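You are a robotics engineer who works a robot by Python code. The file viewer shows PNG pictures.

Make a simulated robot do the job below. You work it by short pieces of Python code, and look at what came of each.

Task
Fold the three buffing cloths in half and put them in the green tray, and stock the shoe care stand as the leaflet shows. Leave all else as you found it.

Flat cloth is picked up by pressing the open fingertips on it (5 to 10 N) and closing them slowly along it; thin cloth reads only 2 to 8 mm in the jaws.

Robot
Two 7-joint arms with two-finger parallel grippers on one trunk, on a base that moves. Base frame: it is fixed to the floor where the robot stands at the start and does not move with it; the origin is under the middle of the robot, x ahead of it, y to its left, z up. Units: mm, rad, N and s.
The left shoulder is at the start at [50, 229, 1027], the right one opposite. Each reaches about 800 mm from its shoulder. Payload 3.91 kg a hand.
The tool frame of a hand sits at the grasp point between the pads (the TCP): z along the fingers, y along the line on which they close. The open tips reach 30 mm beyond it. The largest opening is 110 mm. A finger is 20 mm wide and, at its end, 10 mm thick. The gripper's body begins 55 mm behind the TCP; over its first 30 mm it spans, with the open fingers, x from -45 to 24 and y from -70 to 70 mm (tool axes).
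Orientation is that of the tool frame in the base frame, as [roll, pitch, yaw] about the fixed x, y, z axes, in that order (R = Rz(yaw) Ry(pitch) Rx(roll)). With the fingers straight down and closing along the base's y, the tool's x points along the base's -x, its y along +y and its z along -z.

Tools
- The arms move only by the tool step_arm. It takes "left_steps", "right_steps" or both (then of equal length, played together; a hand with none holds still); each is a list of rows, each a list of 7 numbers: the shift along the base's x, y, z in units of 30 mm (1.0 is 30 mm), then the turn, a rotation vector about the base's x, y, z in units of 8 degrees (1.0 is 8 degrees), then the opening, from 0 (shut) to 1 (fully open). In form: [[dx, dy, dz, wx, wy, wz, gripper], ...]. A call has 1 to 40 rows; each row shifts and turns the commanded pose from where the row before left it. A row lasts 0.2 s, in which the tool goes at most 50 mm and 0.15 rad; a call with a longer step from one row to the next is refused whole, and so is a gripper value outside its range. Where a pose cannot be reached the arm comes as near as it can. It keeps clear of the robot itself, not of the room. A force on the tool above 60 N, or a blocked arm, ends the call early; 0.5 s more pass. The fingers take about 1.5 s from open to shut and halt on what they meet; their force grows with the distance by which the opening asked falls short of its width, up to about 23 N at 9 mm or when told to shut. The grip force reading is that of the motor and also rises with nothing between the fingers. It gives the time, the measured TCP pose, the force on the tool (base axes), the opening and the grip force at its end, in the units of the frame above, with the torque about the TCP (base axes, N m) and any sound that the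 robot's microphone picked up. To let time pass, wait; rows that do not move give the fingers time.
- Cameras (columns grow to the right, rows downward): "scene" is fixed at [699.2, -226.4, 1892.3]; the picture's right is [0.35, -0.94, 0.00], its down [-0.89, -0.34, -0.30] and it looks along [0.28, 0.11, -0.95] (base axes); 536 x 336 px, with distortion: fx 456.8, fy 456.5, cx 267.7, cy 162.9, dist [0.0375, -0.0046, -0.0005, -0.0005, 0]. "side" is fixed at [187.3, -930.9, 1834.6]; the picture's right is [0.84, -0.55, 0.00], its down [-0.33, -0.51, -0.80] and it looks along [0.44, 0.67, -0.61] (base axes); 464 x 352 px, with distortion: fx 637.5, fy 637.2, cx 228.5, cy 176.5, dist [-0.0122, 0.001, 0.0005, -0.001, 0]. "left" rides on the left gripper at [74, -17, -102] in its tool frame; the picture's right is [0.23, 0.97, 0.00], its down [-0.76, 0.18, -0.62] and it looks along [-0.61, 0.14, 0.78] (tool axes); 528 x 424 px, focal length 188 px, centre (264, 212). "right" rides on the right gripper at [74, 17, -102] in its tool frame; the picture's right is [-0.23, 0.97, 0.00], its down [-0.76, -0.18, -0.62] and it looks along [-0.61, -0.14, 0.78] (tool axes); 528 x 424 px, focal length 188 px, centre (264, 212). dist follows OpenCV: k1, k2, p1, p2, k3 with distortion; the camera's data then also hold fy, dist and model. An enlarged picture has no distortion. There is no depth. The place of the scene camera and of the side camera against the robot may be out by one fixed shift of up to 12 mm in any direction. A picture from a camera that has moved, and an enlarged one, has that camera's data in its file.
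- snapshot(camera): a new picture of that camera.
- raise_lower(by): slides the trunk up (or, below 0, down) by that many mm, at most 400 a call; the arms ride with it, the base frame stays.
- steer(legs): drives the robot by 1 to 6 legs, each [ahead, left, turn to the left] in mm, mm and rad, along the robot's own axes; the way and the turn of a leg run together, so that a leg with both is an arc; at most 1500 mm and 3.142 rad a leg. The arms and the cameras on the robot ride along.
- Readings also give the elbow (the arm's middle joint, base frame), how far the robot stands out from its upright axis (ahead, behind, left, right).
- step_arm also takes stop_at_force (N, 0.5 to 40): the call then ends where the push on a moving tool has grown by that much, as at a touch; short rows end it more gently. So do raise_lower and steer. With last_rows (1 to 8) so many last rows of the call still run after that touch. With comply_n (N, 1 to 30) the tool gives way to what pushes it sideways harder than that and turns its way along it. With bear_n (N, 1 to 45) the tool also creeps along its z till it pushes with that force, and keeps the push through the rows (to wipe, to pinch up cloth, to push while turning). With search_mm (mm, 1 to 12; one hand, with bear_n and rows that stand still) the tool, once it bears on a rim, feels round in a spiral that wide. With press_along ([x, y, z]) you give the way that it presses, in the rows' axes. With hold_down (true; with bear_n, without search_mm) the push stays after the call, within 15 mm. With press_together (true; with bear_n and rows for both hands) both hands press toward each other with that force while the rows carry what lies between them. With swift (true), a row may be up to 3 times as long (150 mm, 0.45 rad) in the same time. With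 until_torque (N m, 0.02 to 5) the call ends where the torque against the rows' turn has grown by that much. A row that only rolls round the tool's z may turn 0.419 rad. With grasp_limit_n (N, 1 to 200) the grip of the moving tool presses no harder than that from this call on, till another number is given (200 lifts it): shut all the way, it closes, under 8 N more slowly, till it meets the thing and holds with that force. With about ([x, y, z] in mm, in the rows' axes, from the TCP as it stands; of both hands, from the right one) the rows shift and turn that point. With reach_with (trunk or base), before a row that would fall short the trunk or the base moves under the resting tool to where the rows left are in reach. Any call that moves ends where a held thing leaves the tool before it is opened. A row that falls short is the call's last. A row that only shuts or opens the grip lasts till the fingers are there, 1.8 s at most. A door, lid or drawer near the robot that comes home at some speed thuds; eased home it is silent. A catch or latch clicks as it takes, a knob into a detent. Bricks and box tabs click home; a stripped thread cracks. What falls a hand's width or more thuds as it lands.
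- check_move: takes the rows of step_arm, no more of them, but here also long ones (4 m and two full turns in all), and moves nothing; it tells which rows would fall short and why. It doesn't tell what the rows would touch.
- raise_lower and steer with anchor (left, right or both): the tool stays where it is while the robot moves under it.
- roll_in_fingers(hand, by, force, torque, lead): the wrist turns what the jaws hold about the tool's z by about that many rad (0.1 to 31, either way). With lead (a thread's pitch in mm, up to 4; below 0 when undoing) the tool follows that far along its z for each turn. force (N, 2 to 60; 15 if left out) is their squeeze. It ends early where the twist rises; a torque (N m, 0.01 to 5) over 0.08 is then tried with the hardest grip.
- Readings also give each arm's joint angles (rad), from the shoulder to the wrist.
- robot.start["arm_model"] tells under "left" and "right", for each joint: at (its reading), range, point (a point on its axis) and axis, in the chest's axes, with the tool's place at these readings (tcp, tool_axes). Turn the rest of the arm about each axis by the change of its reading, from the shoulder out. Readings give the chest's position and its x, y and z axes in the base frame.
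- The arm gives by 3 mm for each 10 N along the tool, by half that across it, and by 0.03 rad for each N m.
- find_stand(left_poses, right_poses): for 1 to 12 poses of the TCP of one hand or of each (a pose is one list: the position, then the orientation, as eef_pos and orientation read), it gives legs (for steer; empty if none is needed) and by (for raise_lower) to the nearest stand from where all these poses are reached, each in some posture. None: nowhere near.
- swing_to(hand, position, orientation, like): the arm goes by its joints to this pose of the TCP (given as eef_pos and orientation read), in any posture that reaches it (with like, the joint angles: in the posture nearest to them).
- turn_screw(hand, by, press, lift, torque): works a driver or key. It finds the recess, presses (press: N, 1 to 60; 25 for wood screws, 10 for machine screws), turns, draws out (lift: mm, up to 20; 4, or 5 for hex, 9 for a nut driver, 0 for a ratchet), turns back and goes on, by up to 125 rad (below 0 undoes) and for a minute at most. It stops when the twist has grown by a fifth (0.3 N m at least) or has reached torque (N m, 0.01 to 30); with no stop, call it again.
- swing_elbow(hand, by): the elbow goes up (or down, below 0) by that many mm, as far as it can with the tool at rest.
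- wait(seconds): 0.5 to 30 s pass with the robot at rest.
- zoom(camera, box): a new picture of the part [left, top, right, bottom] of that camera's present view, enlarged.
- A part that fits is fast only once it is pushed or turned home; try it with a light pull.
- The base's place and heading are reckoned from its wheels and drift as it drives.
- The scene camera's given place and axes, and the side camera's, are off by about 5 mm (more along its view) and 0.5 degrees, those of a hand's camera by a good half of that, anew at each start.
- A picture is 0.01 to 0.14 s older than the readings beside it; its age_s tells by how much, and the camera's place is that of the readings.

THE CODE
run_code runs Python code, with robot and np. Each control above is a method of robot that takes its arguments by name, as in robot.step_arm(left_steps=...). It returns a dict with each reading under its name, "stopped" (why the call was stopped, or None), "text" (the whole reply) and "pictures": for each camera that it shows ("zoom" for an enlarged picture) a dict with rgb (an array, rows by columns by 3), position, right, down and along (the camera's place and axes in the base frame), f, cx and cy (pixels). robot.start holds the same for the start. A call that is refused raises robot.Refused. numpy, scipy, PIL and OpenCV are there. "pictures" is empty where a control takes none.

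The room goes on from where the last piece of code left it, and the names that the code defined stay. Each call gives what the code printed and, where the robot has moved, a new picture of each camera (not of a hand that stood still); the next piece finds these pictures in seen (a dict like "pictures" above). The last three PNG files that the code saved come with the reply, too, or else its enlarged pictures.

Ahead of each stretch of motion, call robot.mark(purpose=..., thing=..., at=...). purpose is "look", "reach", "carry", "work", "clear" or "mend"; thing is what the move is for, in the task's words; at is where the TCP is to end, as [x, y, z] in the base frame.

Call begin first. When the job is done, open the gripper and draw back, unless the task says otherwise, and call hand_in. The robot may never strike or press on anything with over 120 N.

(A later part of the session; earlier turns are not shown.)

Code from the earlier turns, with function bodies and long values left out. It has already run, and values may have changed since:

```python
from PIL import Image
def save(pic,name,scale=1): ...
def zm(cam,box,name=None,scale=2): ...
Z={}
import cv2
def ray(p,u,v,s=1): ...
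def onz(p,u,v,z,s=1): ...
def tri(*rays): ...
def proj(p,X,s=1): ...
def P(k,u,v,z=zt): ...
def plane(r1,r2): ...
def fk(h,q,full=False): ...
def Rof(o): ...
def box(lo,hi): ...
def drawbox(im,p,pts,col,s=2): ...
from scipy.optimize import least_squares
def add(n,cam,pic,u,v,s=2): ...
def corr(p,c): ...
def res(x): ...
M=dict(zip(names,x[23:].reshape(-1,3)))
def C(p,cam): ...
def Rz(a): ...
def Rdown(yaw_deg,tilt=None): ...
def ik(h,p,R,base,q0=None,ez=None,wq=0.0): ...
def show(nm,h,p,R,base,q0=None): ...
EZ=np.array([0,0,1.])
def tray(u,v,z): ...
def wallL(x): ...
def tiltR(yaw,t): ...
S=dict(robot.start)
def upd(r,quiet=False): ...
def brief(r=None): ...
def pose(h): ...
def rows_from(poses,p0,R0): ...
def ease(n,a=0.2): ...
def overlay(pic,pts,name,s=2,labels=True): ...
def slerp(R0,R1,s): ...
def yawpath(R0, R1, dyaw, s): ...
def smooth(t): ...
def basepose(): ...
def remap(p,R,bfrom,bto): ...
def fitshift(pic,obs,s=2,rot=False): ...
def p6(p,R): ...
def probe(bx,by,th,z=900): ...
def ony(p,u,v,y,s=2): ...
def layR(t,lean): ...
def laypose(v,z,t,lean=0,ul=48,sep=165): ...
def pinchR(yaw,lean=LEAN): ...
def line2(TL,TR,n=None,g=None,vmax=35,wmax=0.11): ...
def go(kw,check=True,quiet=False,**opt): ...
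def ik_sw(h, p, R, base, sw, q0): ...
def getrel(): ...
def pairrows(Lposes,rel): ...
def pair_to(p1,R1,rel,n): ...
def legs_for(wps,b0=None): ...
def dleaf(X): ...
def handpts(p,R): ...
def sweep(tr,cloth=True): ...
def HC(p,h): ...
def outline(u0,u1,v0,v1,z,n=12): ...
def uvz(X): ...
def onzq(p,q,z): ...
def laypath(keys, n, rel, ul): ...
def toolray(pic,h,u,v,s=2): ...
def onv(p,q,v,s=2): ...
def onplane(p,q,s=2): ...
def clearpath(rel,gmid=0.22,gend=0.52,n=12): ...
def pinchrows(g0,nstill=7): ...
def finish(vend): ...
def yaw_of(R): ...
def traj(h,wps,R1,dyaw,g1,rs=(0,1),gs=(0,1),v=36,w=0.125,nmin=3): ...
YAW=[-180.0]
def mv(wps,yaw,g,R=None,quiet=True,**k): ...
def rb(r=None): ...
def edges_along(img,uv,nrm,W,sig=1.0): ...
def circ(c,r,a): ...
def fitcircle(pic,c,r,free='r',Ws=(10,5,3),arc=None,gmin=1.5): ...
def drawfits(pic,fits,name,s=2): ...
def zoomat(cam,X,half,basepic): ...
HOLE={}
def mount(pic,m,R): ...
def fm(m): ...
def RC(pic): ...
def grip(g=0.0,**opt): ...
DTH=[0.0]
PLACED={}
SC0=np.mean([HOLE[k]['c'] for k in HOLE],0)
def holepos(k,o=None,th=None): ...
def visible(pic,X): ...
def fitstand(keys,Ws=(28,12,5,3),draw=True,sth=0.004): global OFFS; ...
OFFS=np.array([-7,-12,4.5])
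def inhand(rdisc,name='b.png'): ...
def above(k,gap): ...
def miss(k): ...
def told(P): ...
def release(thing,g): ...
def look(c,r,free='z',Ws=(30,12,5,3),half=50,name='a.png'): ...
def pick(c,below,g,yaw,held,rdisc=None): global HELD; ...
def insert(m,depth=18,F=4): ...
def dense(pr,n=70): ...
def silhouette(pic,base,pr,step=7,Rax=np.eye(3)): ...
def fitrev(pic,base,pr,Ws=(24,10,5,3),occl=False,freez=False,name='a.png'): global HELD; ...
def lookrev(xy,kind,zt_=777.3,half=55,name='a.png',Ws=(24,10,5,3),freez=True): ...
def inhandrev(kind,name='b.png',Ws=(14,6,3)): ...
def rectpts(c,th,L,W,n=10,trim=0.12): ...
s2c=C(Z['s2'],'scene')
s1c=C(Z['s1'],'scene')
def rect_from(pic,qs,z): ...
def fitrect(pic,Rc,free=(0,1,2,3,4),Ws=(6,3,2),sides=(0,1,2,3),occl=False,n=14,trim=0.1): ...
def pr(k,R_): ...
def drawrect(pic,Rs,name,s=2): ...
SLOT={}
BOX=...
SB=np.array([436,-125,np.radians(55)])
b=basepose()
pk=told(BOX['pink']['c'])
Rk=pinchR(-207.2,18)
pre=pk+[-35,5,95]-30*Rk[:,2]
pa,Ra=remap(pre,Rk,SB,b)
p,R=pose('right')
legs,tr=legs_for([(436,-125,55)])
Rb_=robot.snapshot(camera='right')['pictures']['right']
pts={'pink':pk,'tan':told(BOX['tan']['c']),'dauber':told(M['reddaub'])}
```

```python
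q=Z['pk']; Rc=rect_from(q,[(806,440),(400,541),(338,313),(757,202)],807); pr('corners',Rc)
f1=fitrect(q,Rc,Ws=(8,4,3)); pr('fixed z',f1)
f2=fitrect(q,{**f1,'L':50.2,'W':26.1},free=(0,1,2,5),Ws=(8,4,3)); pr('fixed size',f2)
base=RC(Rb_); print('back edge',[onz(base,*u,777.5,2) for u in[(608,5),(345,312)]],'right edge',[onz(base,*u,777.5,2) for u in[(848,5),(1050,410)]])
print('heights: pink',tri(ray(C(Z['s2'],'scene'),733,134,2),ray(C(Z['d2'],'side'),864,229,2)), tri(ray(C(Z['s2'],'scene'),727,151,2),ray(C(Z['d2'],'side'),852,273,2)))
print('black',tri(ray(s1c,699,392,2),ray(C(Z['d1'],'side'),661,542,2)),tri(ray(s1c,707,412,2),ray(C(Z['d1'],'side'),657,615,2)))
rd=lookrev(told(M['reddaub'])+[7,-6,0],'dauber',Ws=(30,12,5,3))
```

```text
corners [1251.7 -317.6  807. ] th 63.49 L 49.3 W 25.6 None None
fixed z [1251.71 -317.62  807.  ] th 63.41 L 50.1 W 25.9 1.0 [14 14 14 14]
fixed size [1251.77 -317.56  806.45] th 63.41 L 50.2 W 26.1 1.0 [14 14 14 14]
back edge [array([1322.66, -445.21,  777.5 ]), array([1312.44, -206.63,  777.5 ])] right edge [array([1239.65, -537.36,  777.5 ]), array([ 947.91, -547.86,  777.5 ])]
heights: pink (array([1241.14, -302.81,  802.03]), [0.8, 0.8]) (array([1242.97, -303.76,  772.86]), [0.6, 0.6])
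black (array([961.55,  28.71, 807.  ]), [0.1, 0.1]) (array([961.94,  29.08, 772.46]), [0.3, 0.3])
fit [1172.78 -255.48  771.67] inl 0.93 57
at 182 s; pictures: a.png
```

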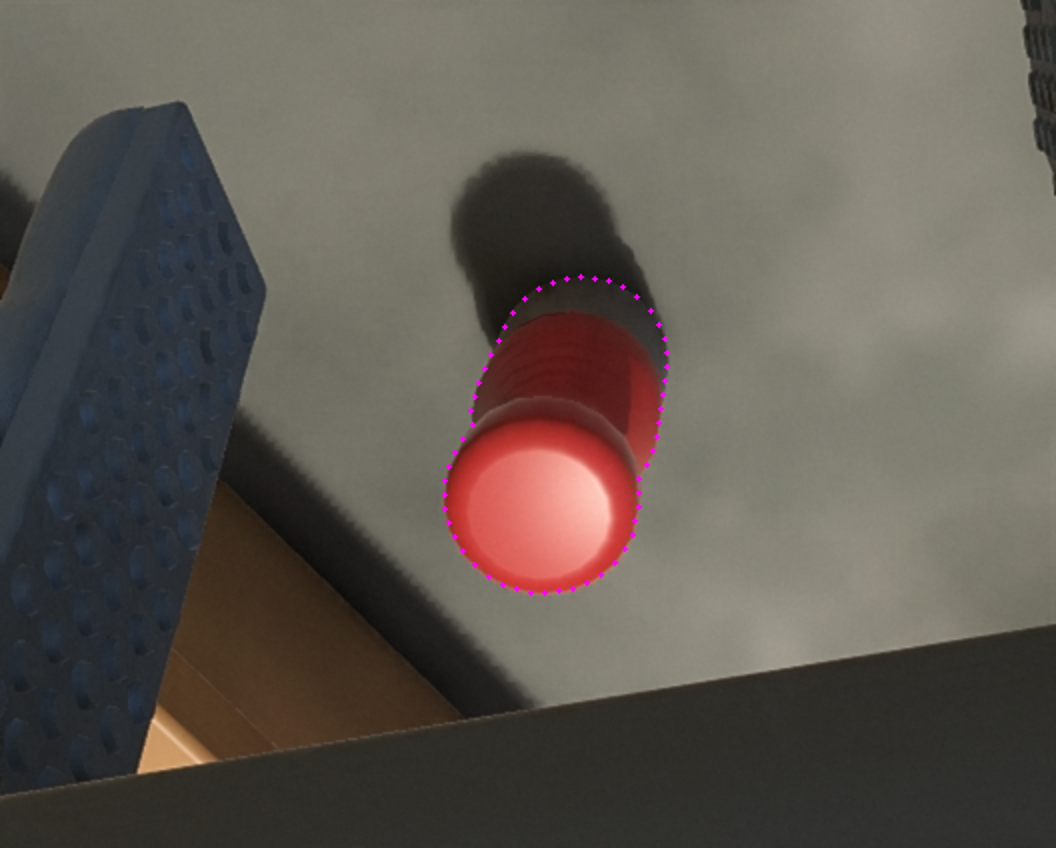

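```python
OFFS=OFFS+[1.5,-6.5,0]
yk=np.degrees(f1['th'])-270; Rk=pinchR(yk,18); t=np.r_[f1['c'][:2],797]-30*Rk[:,2]
r=mv([t+[-8,3,55],t+[0,0,22],t],yk,0.6,R=Rk,v=26)
if r is not None and not r['stopped']:
    grip(0); p,R=pose('right')
    q=RC(zoomat('right',f1['c'],65,RC(robot.snapshot(camera='right')['pictures']['right'])))
    HELD=None; g1=fitrect(q,{**f1,'L':50,'W':26},free=(0,1,2),sides=(0,1,2,3),Ws=(8,4,3)); pr('held',g1); drawrect(q,[g1],'a.png')
```

```text
R p [1244.2 -314.1  824.9] o [-179.9  -17.9  -26.6] w 66.2 g 0.0 F [-0.8, 0.4, 0.0] el [ 923. -365. 1117.] q [ 1.48  1.51 -1.97  0.96 -1.55  0.97  0.94] t 184.0
R p [1244.2 -313.9  825.2] o [-179.9  -17.9  -26.6] w 47.5 g 22.5 F [-0.6, 0.2, -0.1] el [ 923. -365. 1117.] q [ 1.48  1.51 -1.96  0.96 -1.56  0.97  0.95] t 185.1
held [1252.49 -317.57  807.  ] th 63.17 L 50.0 W 26.0 0.91 [14 14 14 14]
at 185 s; pictures: scene, right, side, a.png
```

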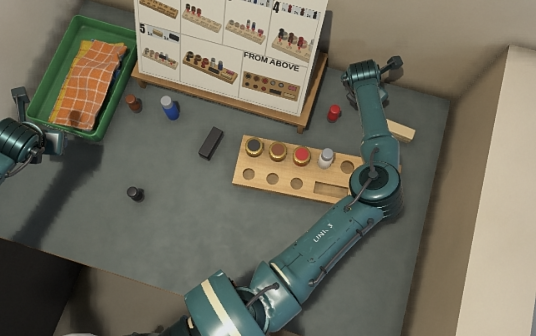

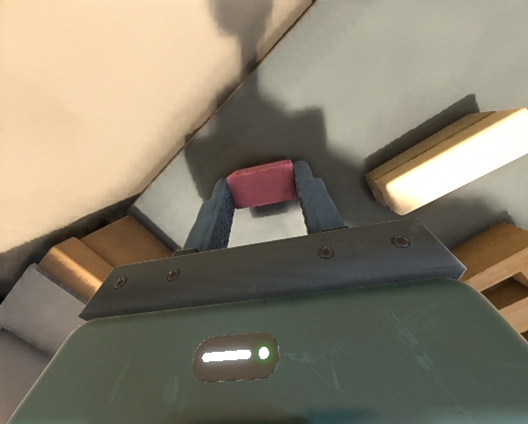

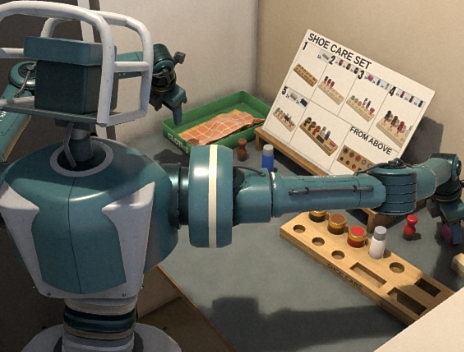

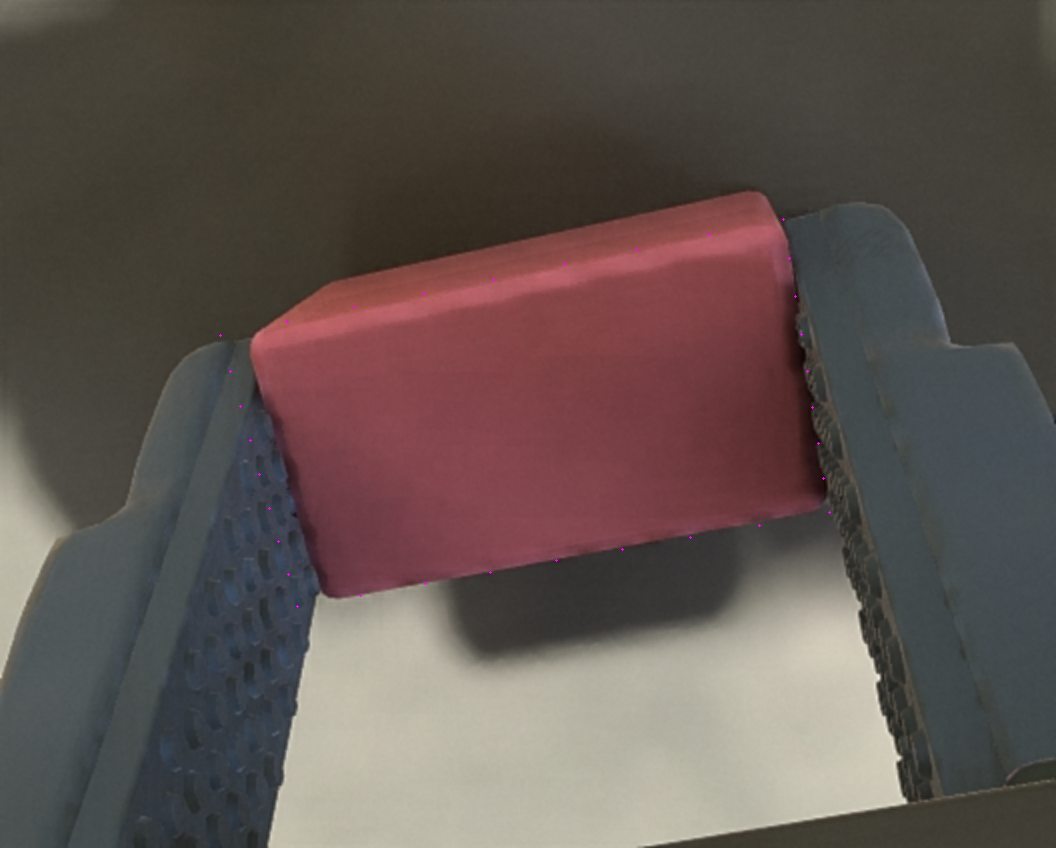

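```python
def visible(pic,X):
    p,R=pose('right'); O=np.array(pic['position']); t=np.linspace(0.02,0.99,110)
    Q=O[None,None]+(X[:,None]-O)*t[None,:,None]; T_=(Q-p)@R; w=S['right_width']/2; x,y,z=T_[...,0],np.abs(T_[...,1]),T_[...,2]
    hit=((np.abs(x)<13.5)&(y>w-3)&(y<w+19)&(z<33)&(z>-60))|((x<25)&(x>-48)&(y<74)&(z<-48)&(z>-130))
    if HELD is not None:
        c=HELD['c']
        if 'Rb' in HELD:
            B=(T_-c)@HELD['Rb']; hit|=(np.abs(B[...,0])<HELD['L']/2+1.2)&(np.abs(B[...,1])<HELD['W']/2+1.2)&(B[...,2]<1.5)&(B[...,2]>-HELD['h']-1.5)
        else: hit|=(np.hypot(T_[...,0]-c[0],T_[...,1]-c[1])<HELD['r']+2)&(z>c[2]-2)&(z<c[2]+HELD['h']+2)
    for k,(r_,h_) in PLACED.items():
        if k in SLOT:
            R_=slotpos(k); B=(Q-R_['c'])@Rz(R_['th']); hit|=(np.abs(B[...,0])<R_['L']/2+1)&(np.abs(B[...,1])<R_['W']/2+1)&(B[...,2]<h_+2)
        else:
            c=holepos(k); hit|=(np.hypot(Q[...,0]-c[0],Q[...,1]-c[1])<r_+2)&(Q[...,2]<c[2]+h_+2)
    return ~hit.any(1)
def slotpos(k,o=None,th=None):
    o=OFFS if o is None else o; th=DTH[0] if th is None else th
    return {**SLOT[k],'c':Rz(th)@(SLOT[k]['c']-SC0)+SC0+o,'th':np.radians(99.2)+th}
def outlinepts(k,x):
    if k in SLOT:
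        R_=slotpos(k,x[:3],x[3]); return rectpts(R_['c'],R_['th'],R_['L'],R_['W'],20,0.07)
    a=np.radians(np.arange(0,360,4.)); return circ(holepos(k,x[:3],x[3]),HOLE[k]['r'],a),circ([0,0,0],1,a),np.zeros(len(a),int)
def fitstand(keys,Ws=(10,5,3),draw=True,sth=0.003):
    global OFFS
    base=RC(robot.snapshot(camera='right')['pictures']['right']); pics={}; x=np.r_[OFFS,DTH[0]]; th0=DTH[0]; z0=OFFS[2]
    for k in keys:
        P=outlinepts(k,x)[0]; uv=proj(base,P); half=max(50,0.5*max(np.ptp(uv[:,0]),np.ptp(uv[:,1])*1.25)+22)
        pics[k]=RC(zoomat('right',P.mean(0),half,base))
    for W in Ws:
        data=[]
        for k in keys:
            P,N,I=outlinepts(k,x); vis=visible(pics[k],P)
            if vis.sum()<5: continue
            P,N,I=P[vis],N[vis],I[vis]; uv=proj(pics[k],P); tg=proj(pics[k],P+0.2*np.cross(N,EZ))-uv; n=np.c_[tg[:,1],-tg[:,0]]; n/=np.linalg.norm(n,axis=1)[:,None]
            e,g=edges_along(pics[k]['rgb'],uv,n,W); ok=g>1.2
            if ok.sum(): data.append((k,np.array(pics[k]['position']),np.array([ray(pics[k],*q)[1] for q in e[ok]]),I[ok]))
        def f(x,split=False):
            out=[]
            for k,O,D,I in data:
                if k in SLOT:
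                    R_=slotpos(k,x[:3],x[3]); c=R_['c']; B=(O+D*((c[2]-O[2])/D[:,2])[:,None]-c)@Rz(R_['th']); e=np.choose(I,[B[:,1]-R_['W']/2,-B[:,1]-R_['W']/2,B[:,0]-R_['L']/2,-B[:,0]-R_['L']/2])
                else:
                    c=holepos(k,x[:3],x[3]); X=O+D*((c[2]-O[2])/D[:,2])[:,None]; e=np.linalg.norm(X[:,:2]-c[:2],axis=1)-HOLE[k]['r']
                out.append(e*(1 if k==keys[0] else 0.6))
            return out if split else np.r_[np.concatenate(out),0.25*(x[3]-th0)/sth,0.25*(x[2]-z0)/3]
        x=least_squares(f,x,loss='cauchy',f_scale=0.25*max(1,W/6),x_scale=[1,1,1,.01]).x
    OFFS=x[:3].copy(); DTH[0]=x[3]
    print('stand offs',OFFS,'th %.2f'%np.degrees(x[3]),[(d[0],len(r),round(float(np.mean(np.abs(r)<0.35)),2),round(float(np.median(r)),2)) for d,r in zip(data,f(x,True))])
    if draw:
        q=pics[keys[0]]; im=np.ascontiguousarray(cv2.resize(q['rgb'],None,fx=2,fy=2,interpolation=cv2.INTER_CUBIC))
        for u,v in proj(q,outlinepts(keys[0],x)[0][::2],2): cv2.circle(im,(int(round(u)),int(round(v))),2,(0,255,255),-1)
        if HELD is not None and 'Rb' in HELD:
            p,R=pose('right')
            for dz in(0,-HELD['h']):
                for u,v in proj(q,p+(HELD['c']+rectpts(np.array([0,0,dz]),0,HELD['L'],HELD['W'],6,0)[0]@HELD['Rb'].T)@R.T,2): cv2.circle(im,(int(round(u)),int(round(v))),2,(0,255,0),-1)
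        Image.fromarray(im).save('a.png')
    return pics
p,R=pose('right'); c=R.T@(g1['c']-p); c[1]=0
HELD=dict(c=c,Rb=R.T@Rz(g1['th']),L=48,W=26,h=30); print(c)
def boxabove(k,gap,R): return slotpos(k)['c']+[0,0,gap]-R@(HELD['c']+HELD['Rb']@[0,0,-HELD['h']])
def boxmiss(k):
    p,R=pose('right'); Rb=R@HELD['Rb']; a=np.degrees(slotpos(k)['th']-np.arctan2(Rb[1,0],Rb[0,0])); return slotpos(k)['c']-(p+R@(HELD['c']+HELD['Rb']@[0,0,-HELD['h']])),(a+90)%180-90
ys=np.degrees(slotpos('s3')['th'])-270; Rs_=pinchR(ys,18); t=boxabove('s3',14,Rs_)
robot.mark(purpose='carry',thing='pink block',at=[float(t[0]),float(t[1]),float(t[2]-29)])
r=mv([p+[-2,0,32],p+[-35,-22,68],(t[0]+25,t[1]+8,893),t],ys,0,R=Rs_,rs=(0.15,0.9))
fitstand(['s3','h5'],Ws=(26,12,5,3),sth=0.006); print('miss',boxmiss('s3'))
```

```text
[ 3.03  0.   20.1 ]
R p [1053.  -412.8  869.1] o [-179.8  -18.3    8.4] w 47.5 g 22.3 F [-0.6, 0.1, -0.4] el [ 714. -519. 1100.] q [ 1.68  2.38 -1.83  1.81 -1.78  1.1   0.28] t 187.6
stand offs [-11.38 -22.12   3.55] th -0.67 [('h5', 63, 1.0, -0.0)]
miss (array([ -2.08,   5.  , -16.05]), np.float64(0.31542559630852907))
at 188 s; pictures: scene, right, side, a.png
```

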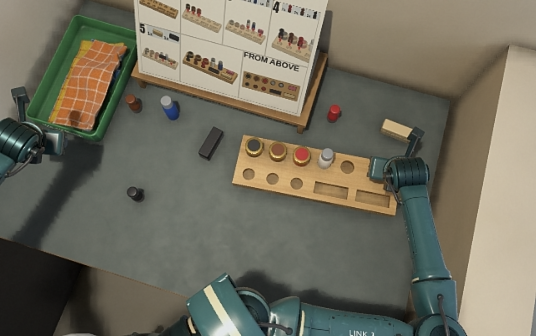

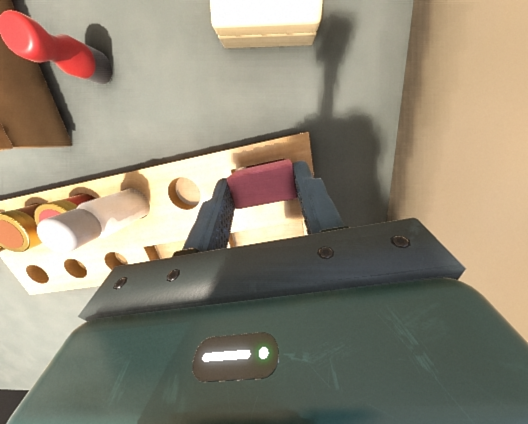

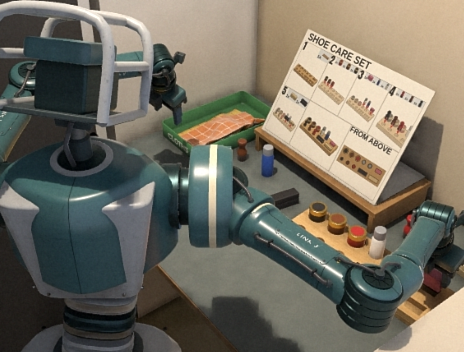

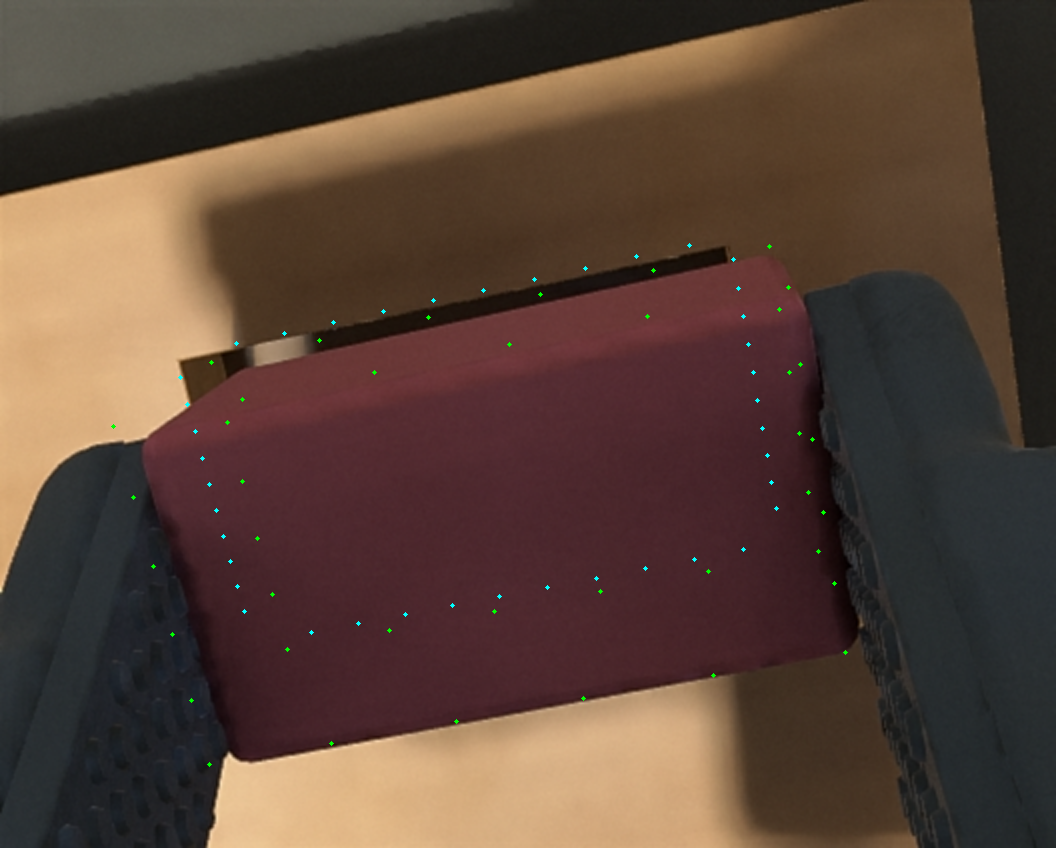

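```python
q=RC(zoomat('right',slotpos('s3')['c'],50,RC(robot.snapshot(camera='right')['pictures']['right']))); save(q,'a.png',2)
print(q['cx'],q['cy'],q['f'])
pics=fitstand(['s3','h5'],Ws=(5,3),sth=0.002); q=pics['s3']; print(q['cx'],q['cy'],q['f'])
Sx=slotpos('s3'); loc=lambda X:((X-Sx['c'])@Rz(Sx['th'])).round(2)
print('slot corners',[loc(onz(q,*u,Sx['c'][2],2)) for u in[(180,360),(727,247)]])
p,R=pose('right'); top=p+R@HELD['c']; print('model top',loc(top))
print('block top',[loc(onz(q,*u,top[2]-1,2)) for u in[(143,450),(230,752),(806,310),(859,635),(500,707),(500,360)]])
print('block bottom',[loc(onz(q,*u,top[2]-29,2)) for u in[(250,370),(500,313),(765,256),(785,265)]])
```

```text
285.1 391.5 990.9
stand offs [-11.38 -22.1    3.54] th -0.67 [('h5', 63, 1.0, -0.0)]
287.1 386.3 962.0
slot corners [array([ 31.23, -12.92,   0.  ]), array([-20.53, -12.53,   0.  ])]
model top [-5.33 -1.07 46.06]
block top [array([ 21.33, -11.32,  45.06]), array([21.44, 11.88, 45.06]), array([-26.19, -11.45,  45.06]), array([-25.97,  11.67,  45.06]), array([ 0.58, 12.18, 45.06]), array([ -5.13, -12.37,  45.06])]
block bottom [array([ 20.13, -12.41,  17.06]), array([ -1.73, -12.7 ,  17.06]), array([-23.87, -12.74,  17.06]), array([-25.32, -11.72,  17.06])]
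at 188 s; pictures: a.png
```

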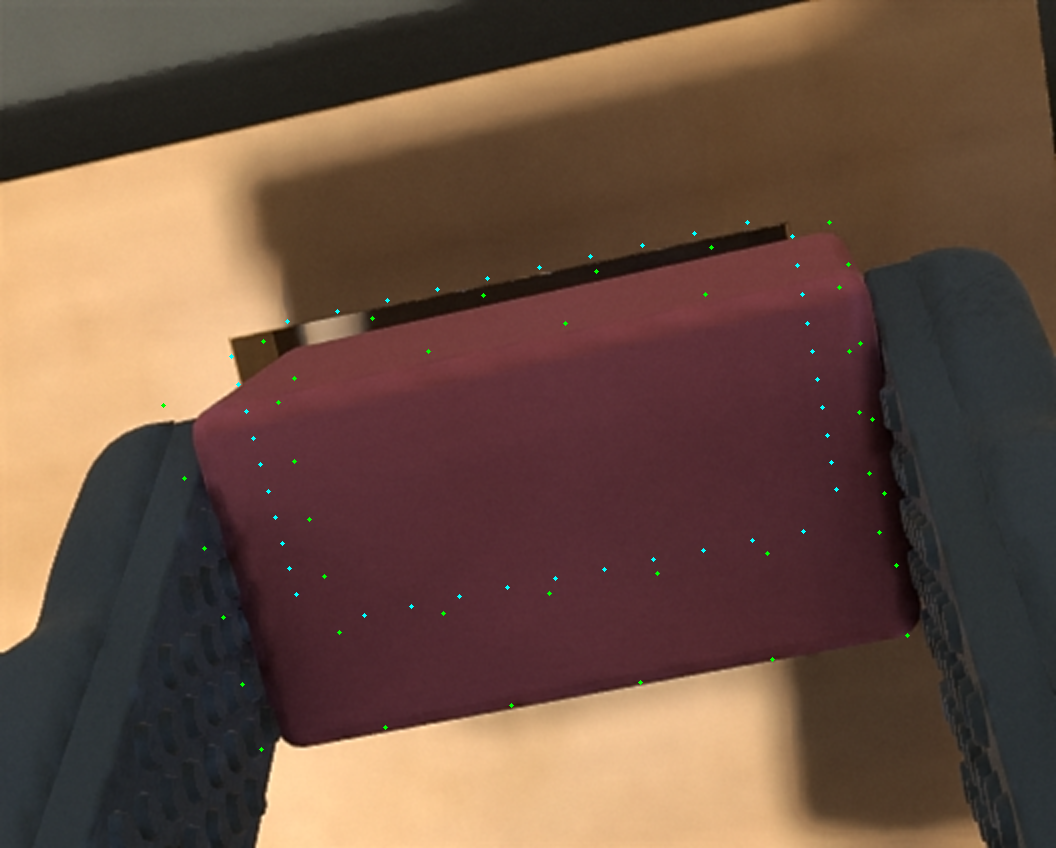

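```python
print('slot corners',[loc(onz(q,*u,Sx['c'][2],2)) for u in[(231,339),(787,223)]])
print('block top',[loc(onz(q,*u,top[2]-1,2)) for u in[(193,430),(281,735),(866,290),(920,615),(565,696)]])
print('block bottom',[loc(onz(q,*u,top[2]-29,2)) for u in[(296,349),(550,292),(820,233),(843,243)]])
```

```text
slot corners [array([ 25.94, -13.81,   0.  ]), array([-26.12, -13.47,   0.  ])]
block top [array([ 17.37, -11.98,  45.06]), array([17.25, 11.28, 45.06]), array([-30.32, -11.94,  45.06]), array([-30.41,  11.02,  45.06]), array([-4.32, 12.24, 45.06])]
block bottom [array([ 15.81, -13.3 ,  17.06]), array([ -6.16, -13.51,  17.06]), array([-28.49, -13.6 ,  17.06]), array([-30.16, -12.46,  17.06])]
at 188 s; pictures: none, as the robot has not moved
```

```python
OFFS=OFFS+Rz(Sx['th'])@[-0.1,0.5,0]
p,R=pose('right'); topw=Sx['c']+Rz(Sx['th'])@[-6.4,-0.6,46.06]; HELD['c']=R.T@(topw-p); HELD['Rb']=R.T@Rz(Sx['th']+np.radians(0.5)); print(HELD['c'])
upd(robot.swing_elbow(hand='right',by=70),quiet=True); rb()
ys=yaw_of(R)-360-0.6; print(ys); Rs_=pinchR(ys,18); t=boxabove('s3',7,Rs_)
r=mv([t],ys,0,R=Rs_,nmin=3)
pics=fitstand(['s3','h5'],Ws=(12,5,3),sth=0.002); print('miss',boxmiss('s3'))
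```

```text
[ 2.59  1.07 19.95]
R p [1052.6 -412.7  869.1] o [-179.9  -18.2    8.3] w 47.5 g 22.4 F [-0.5, 0.2, -0.5] el [ 733. -513. 1169.] q [ 1.34  2.33 -1.79  1.81 -1.61  0.85  0.32] t 188.8
-532.1775204115769
CHECK: right hand would fall short: row 27, 28, 29, 30, 31, 32, 33, 34, 35, 36, 37, 38, 39, 40 (row 27: joint 1, 7 at its end (1 is at the shoulder); short by 2.0 mm and 0.192 rad; another posture of the arm reaches the last pose; with reach_with the robot looks for a place from which the rows are in reach)
stand offs [-10.43 -22.35   3.84] th -1.14 [('s3', 18, 1.0, -0.0), ('h5', 62, 1.0, 0.0)]
miss (array([ -1.88,   5.55, -15.74]), np.float64(-0.8239959134962049))
at 189 s; pictures: scene, side, a.png
```

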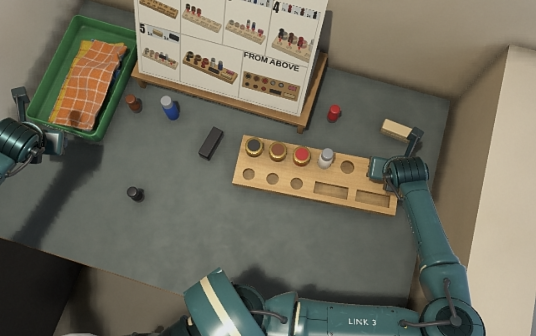

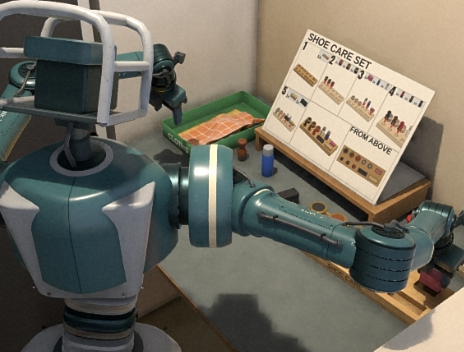

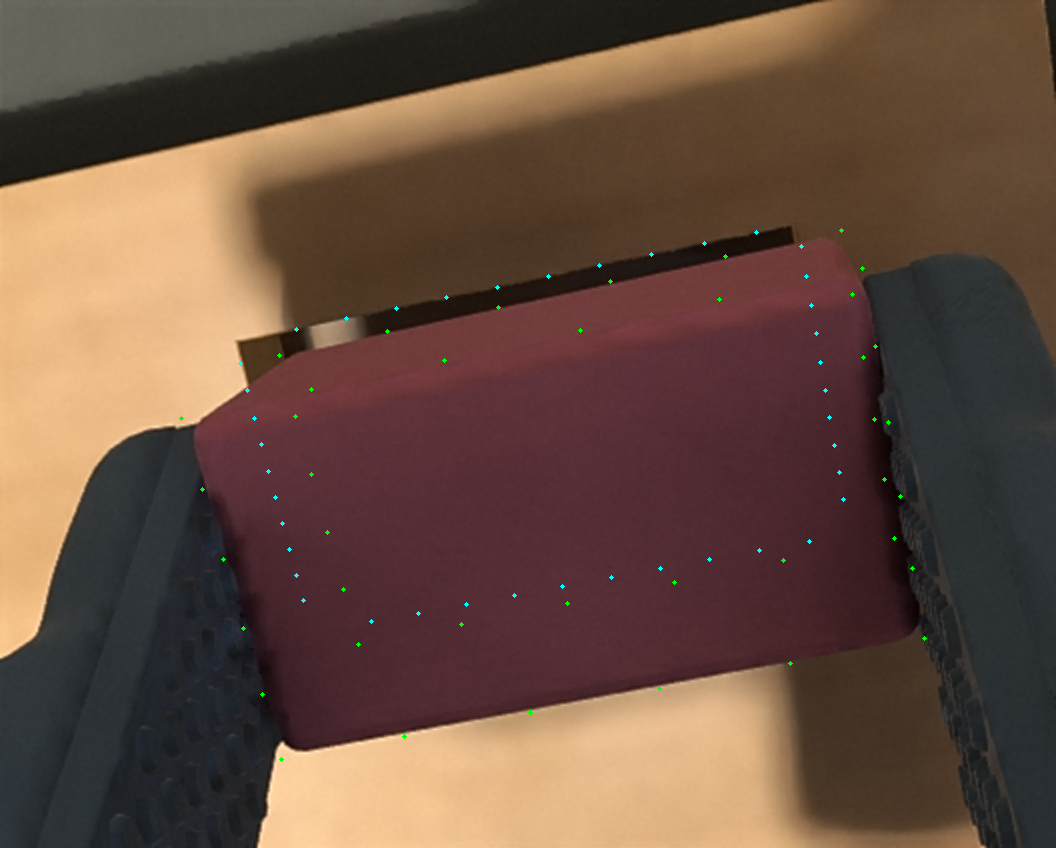

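```python
def nearyaw(y): return YAW[0]+(y-YAW[0]+180)%360-180
m,a=boxmiss('s3'); ys=nearyaw(yaw_of(pose('right')[1])+a); print(ys); Rs_=pinchR(ys,18); t=boxabove('s3',7,Rs_)
r=mv([t],ys,0,R=Rs_,nmin=3)
pics=fitstand(['s3','h5'],Ws=(8,5,3),sth=0.002); print('miss',boxmiss('s3'))
```

```text
-172.51610788409926
R p [1050.7 -407.1  860.5] o [180.  -17.7   7.9] w 47.5 g 22.8 F [-0.5, 0.3, -0.7] el [ 739. -512. 1168.] q [ 1.34  2.31 -1.81  1.82 -1.64  0.84  0.37] t 189.9
stand offs [-10.28 -22.03   3.35] th -1.15 [('s3', 21, 1.0, -0.02), ('h5', 60, 1.0, 0.02)]
miss (array([ 0.53,  0.49, -7.56]), np.float64(-0.3986732540947884))
at 190 s; pictures: scene, right, side, a.png
```

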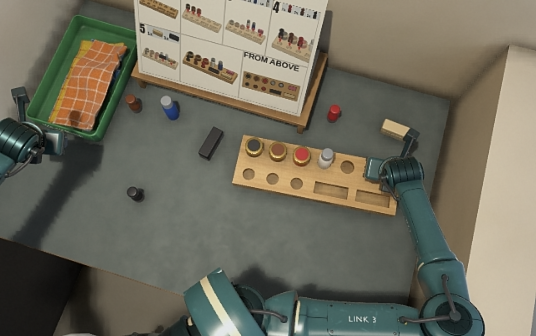

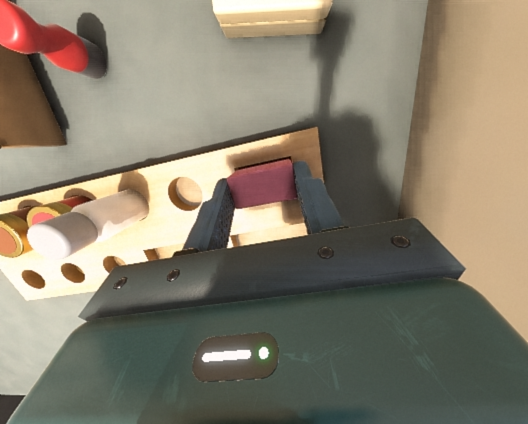

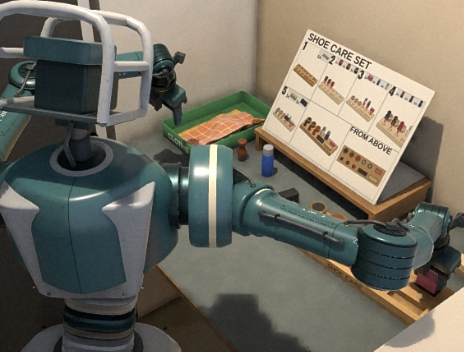

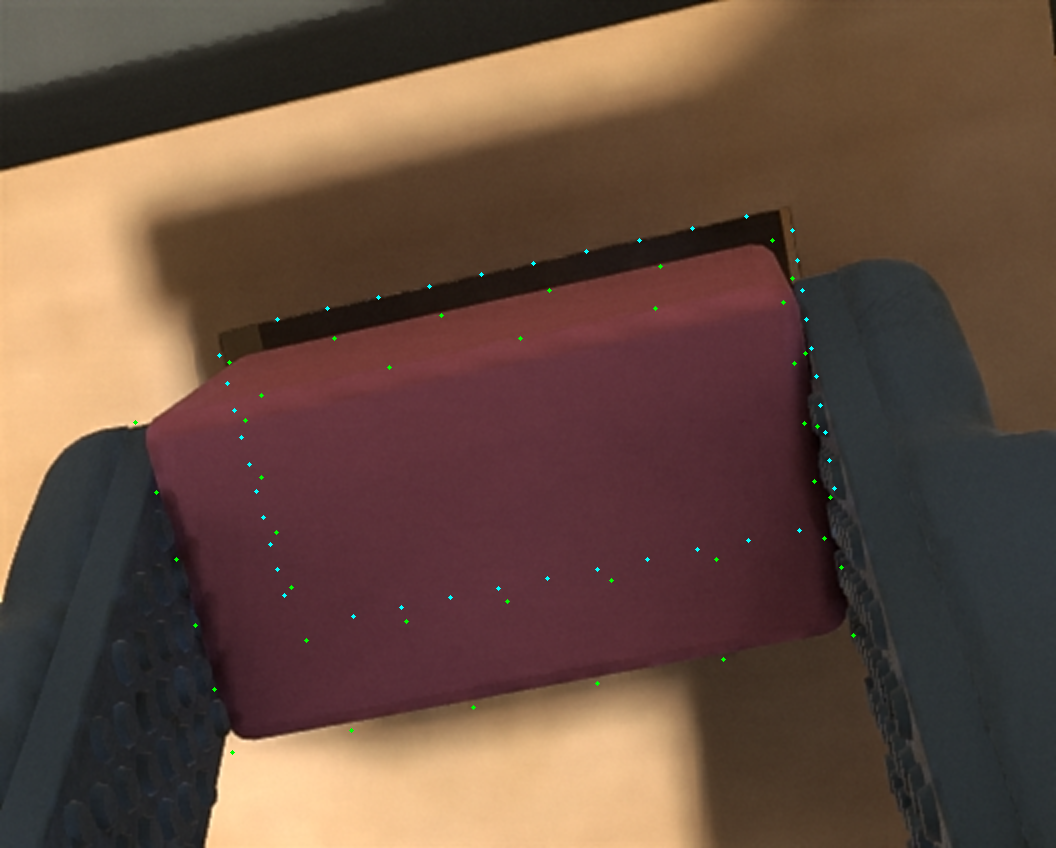

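```python
d=insert(boxmiss('s3')[0]*[0.6,1,1],F=3)
save(RC(zoomat('right',slotpos('s3')['c'],55,RC(robot.snapshot(camera='right')['pictures']['right']))),'a.png',2); zm('side',[385,245,464,320],'b.png');
```

```text
stopped
R p [1051.6 -406.6  840.3] o [180.  -17.8   7.8] w 47.3 g 23.0 F [0.0, 0.0, 1.2] el [ 747. -509. 1164.] q [ 1.34  2.28 -1.88  1.8  -1.66  0.78  0.39] t 191.9
depth below rim 12.6
at 192 s; pictures: scene, right, side, a.png, b.png
```

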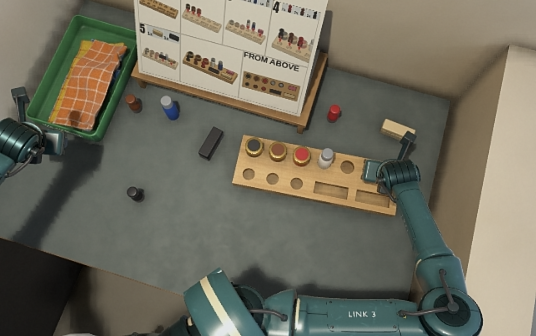

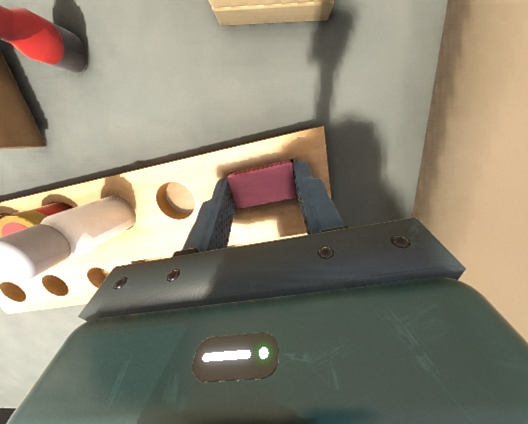

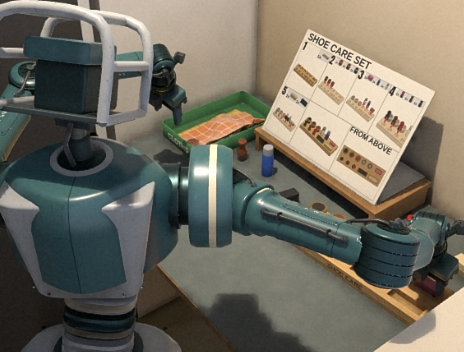

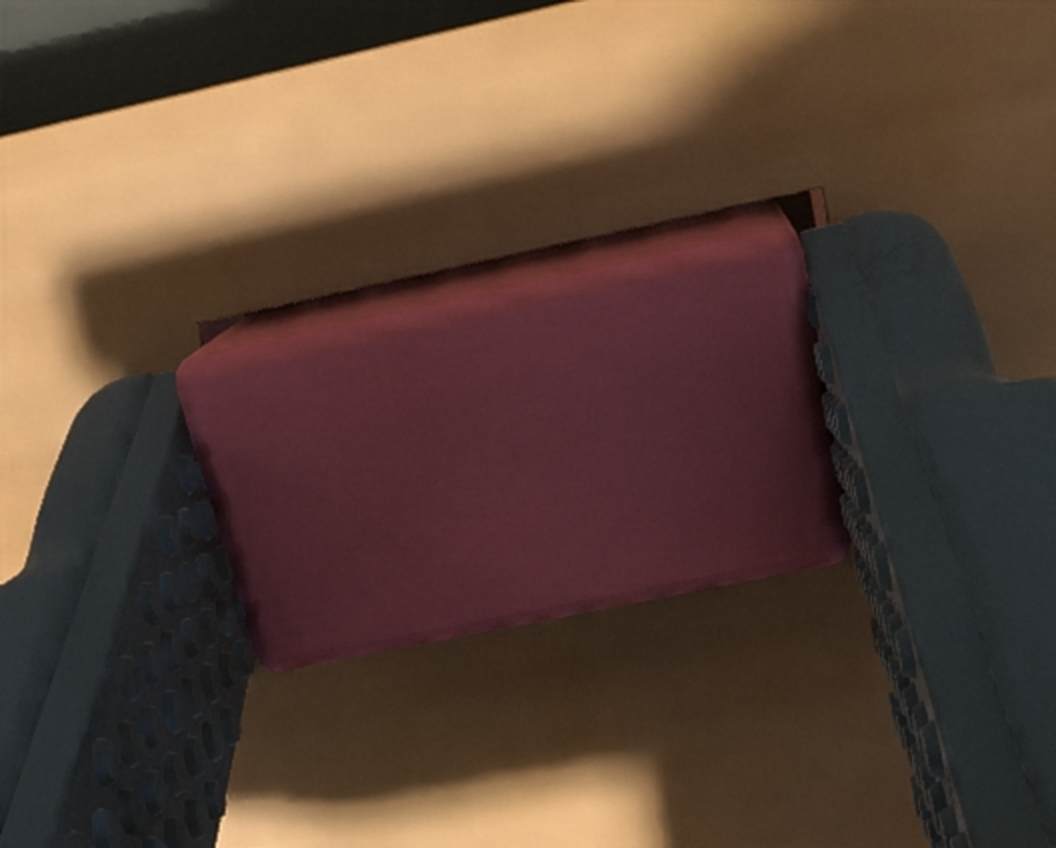

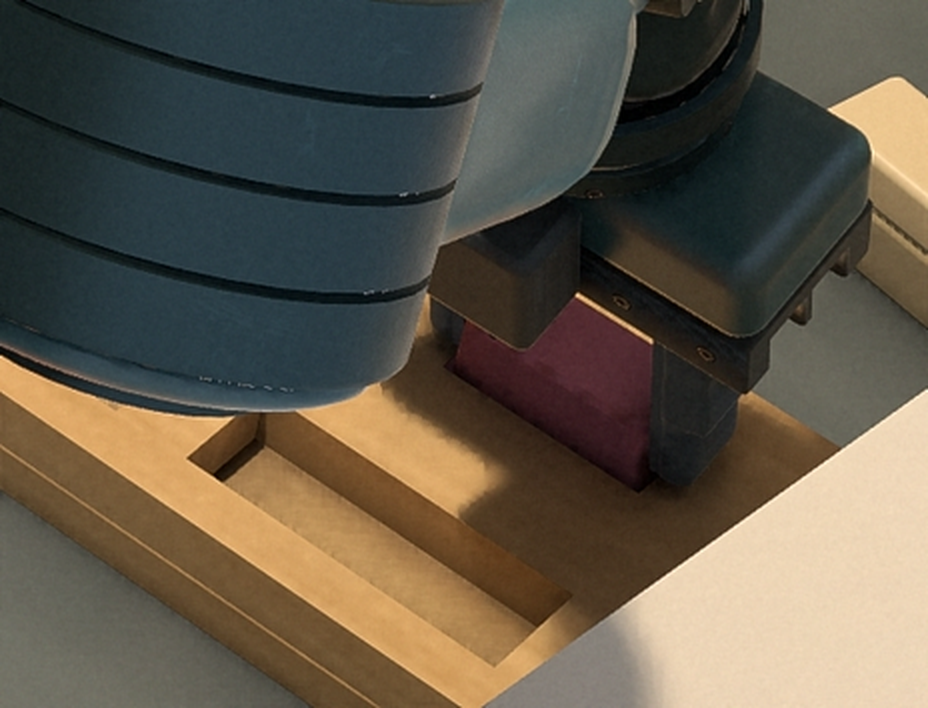

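```python
release('pink block',0.56); HELD=None; PLACED['s3']=(0,16)
t=told(M['blue']); t[:2]=told(M['blue'])[:2]+[1,-1]; print(t); p,R=pose('right')
robot.mark(purpose='reach',thing='blue bottle',at=[t[0],t[1],857])
r=mv([p+[-3,0,35],(1015,-370,925),(990,-250,945),(1000,-20,940),(t[0]-4,t[1]-2,925)],-81,0.44,rs=(0.1,0.9),v=42)
bb=lookrev(t,'bottle')
```

```text
R p [1051.4 -406.6  840.2] o [180.  -17.8   7.8] w 61.2 g 0.0 F [-0.4, 0.2, -0.1] el [ 747. -509. 1164.] q [ 1.34  2.28 -1.88  1.8  -1.66  0.78  0.39] t 192.5
[1043.25  142.36  864.92]
R p [1038.5  141.1  924.2] o [179.8   0.1  98.9] w 49.2 g 0.0 F [-0.3, 0.0, -0.2] el [ 949. -144. 1081.] q [ 1.33  0.76 -1.2   1.19 -1.81  1.7  -0.39] t 196.9
fit [1048.29  138.1   775.14] inl 0.96 92
at 197 s; pictures: scene, right, side, a.png
```

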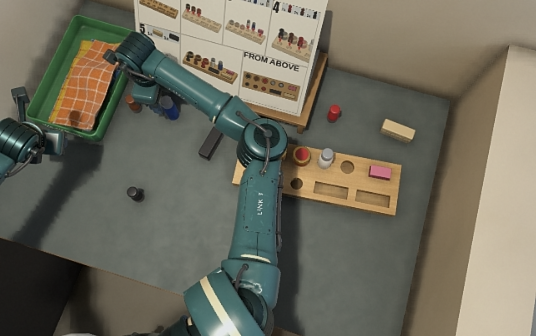

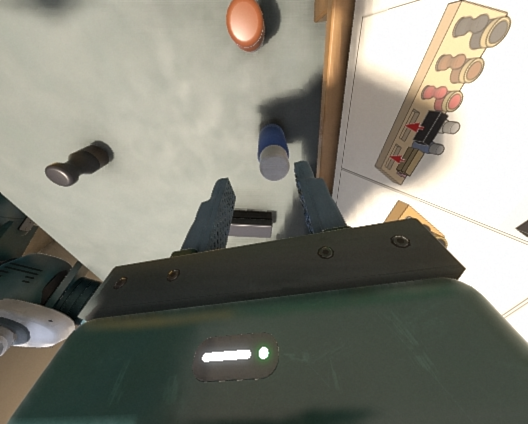

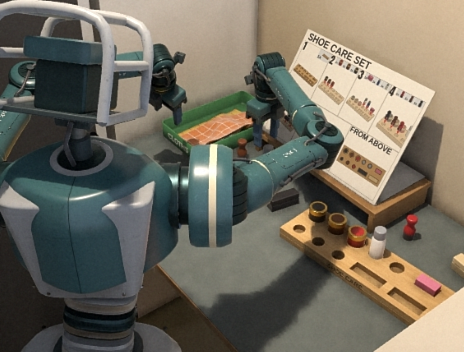

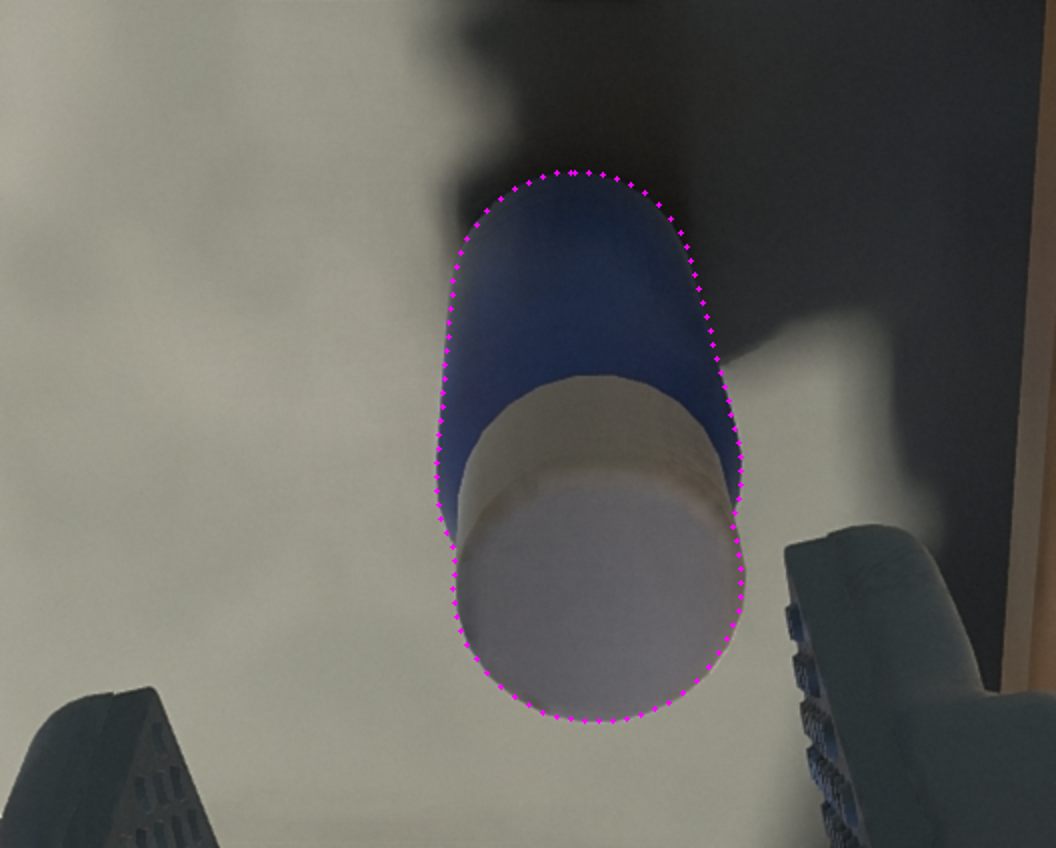

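```python
base=RC(seen['right'])
gap=[onz(base,*u,zz)[0]-bb[0] for u in[(321,120)] for zz in(830,847)]; print('bench front beyond bottle',gap)
assert min(gap)>40
c=np.array([bb[0],bb[1],776+91.8])
pick(c,41,0.40,-81,dict(r=16,h=91.8)); inhandrev('bottle',None)
t=above('h5',9); p,R=pose('right')
robot.mark(purpose='carry',thing='blue bottle',at=[t[0],t[1],872])
r=mv([p+[-4,-2,30],(1005,95,912),(968,-60,915),(985,-250,912),(t[0]-28,t[1]-2,908),t+[0,0,7],t],-81,0,v=40)
fitstand(['h5','s1'],Ws=(16,8,4,3),sth=0.003); print('miss',miss('h5'))
```

```text
bench front beyond bottle [np.float64(46.111990403416485), np.float64(41.76245798362902)]
R p [1048.7  137.9  857.2] o [179.9  -0.3  98.9] w 44.2 g 0.0 F [0.2, -0.1, -0.4] el [ 944. -145. 1055.] q [ 1.23  0.75 -1.22  1.12 -1.84  1.55 -0.45] t 198.1
R p [1048.5  137.9  857.1] o [179.9  -0.4  98.9] w 30.7 g 22.7 F [0.0, 0.0, -0.1] el [ 944. -145. 1055.] q [ 1.23  0.75 -1.22  1.12 -1.84  1.55 -0.45] t 198.8
fit [1048.03  138.73  776.38] inl 0.91 47
in tool [  0.33  -0.46 -11.07]
R p [1049.  -328.2  895.1] o [-180.     0.3   99.3] w 30.7 g 22.9 F [-0.3, 0.1, -0.9] el [ 810. -475. 1193.] q [ 1.08  2.09 -1.48  1.78 -1.4   1.19 -1.11] t 203.4
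stand offs [-12.68 -24.83   3.72] th -0.75 [('h5', 22, 1.0, -0.0), ('s1', 80, 0.97, -0.01)]
miss [-1.72 -1.73 -9.27]
at 203 s; pictures: scene, right, side, a.png
```

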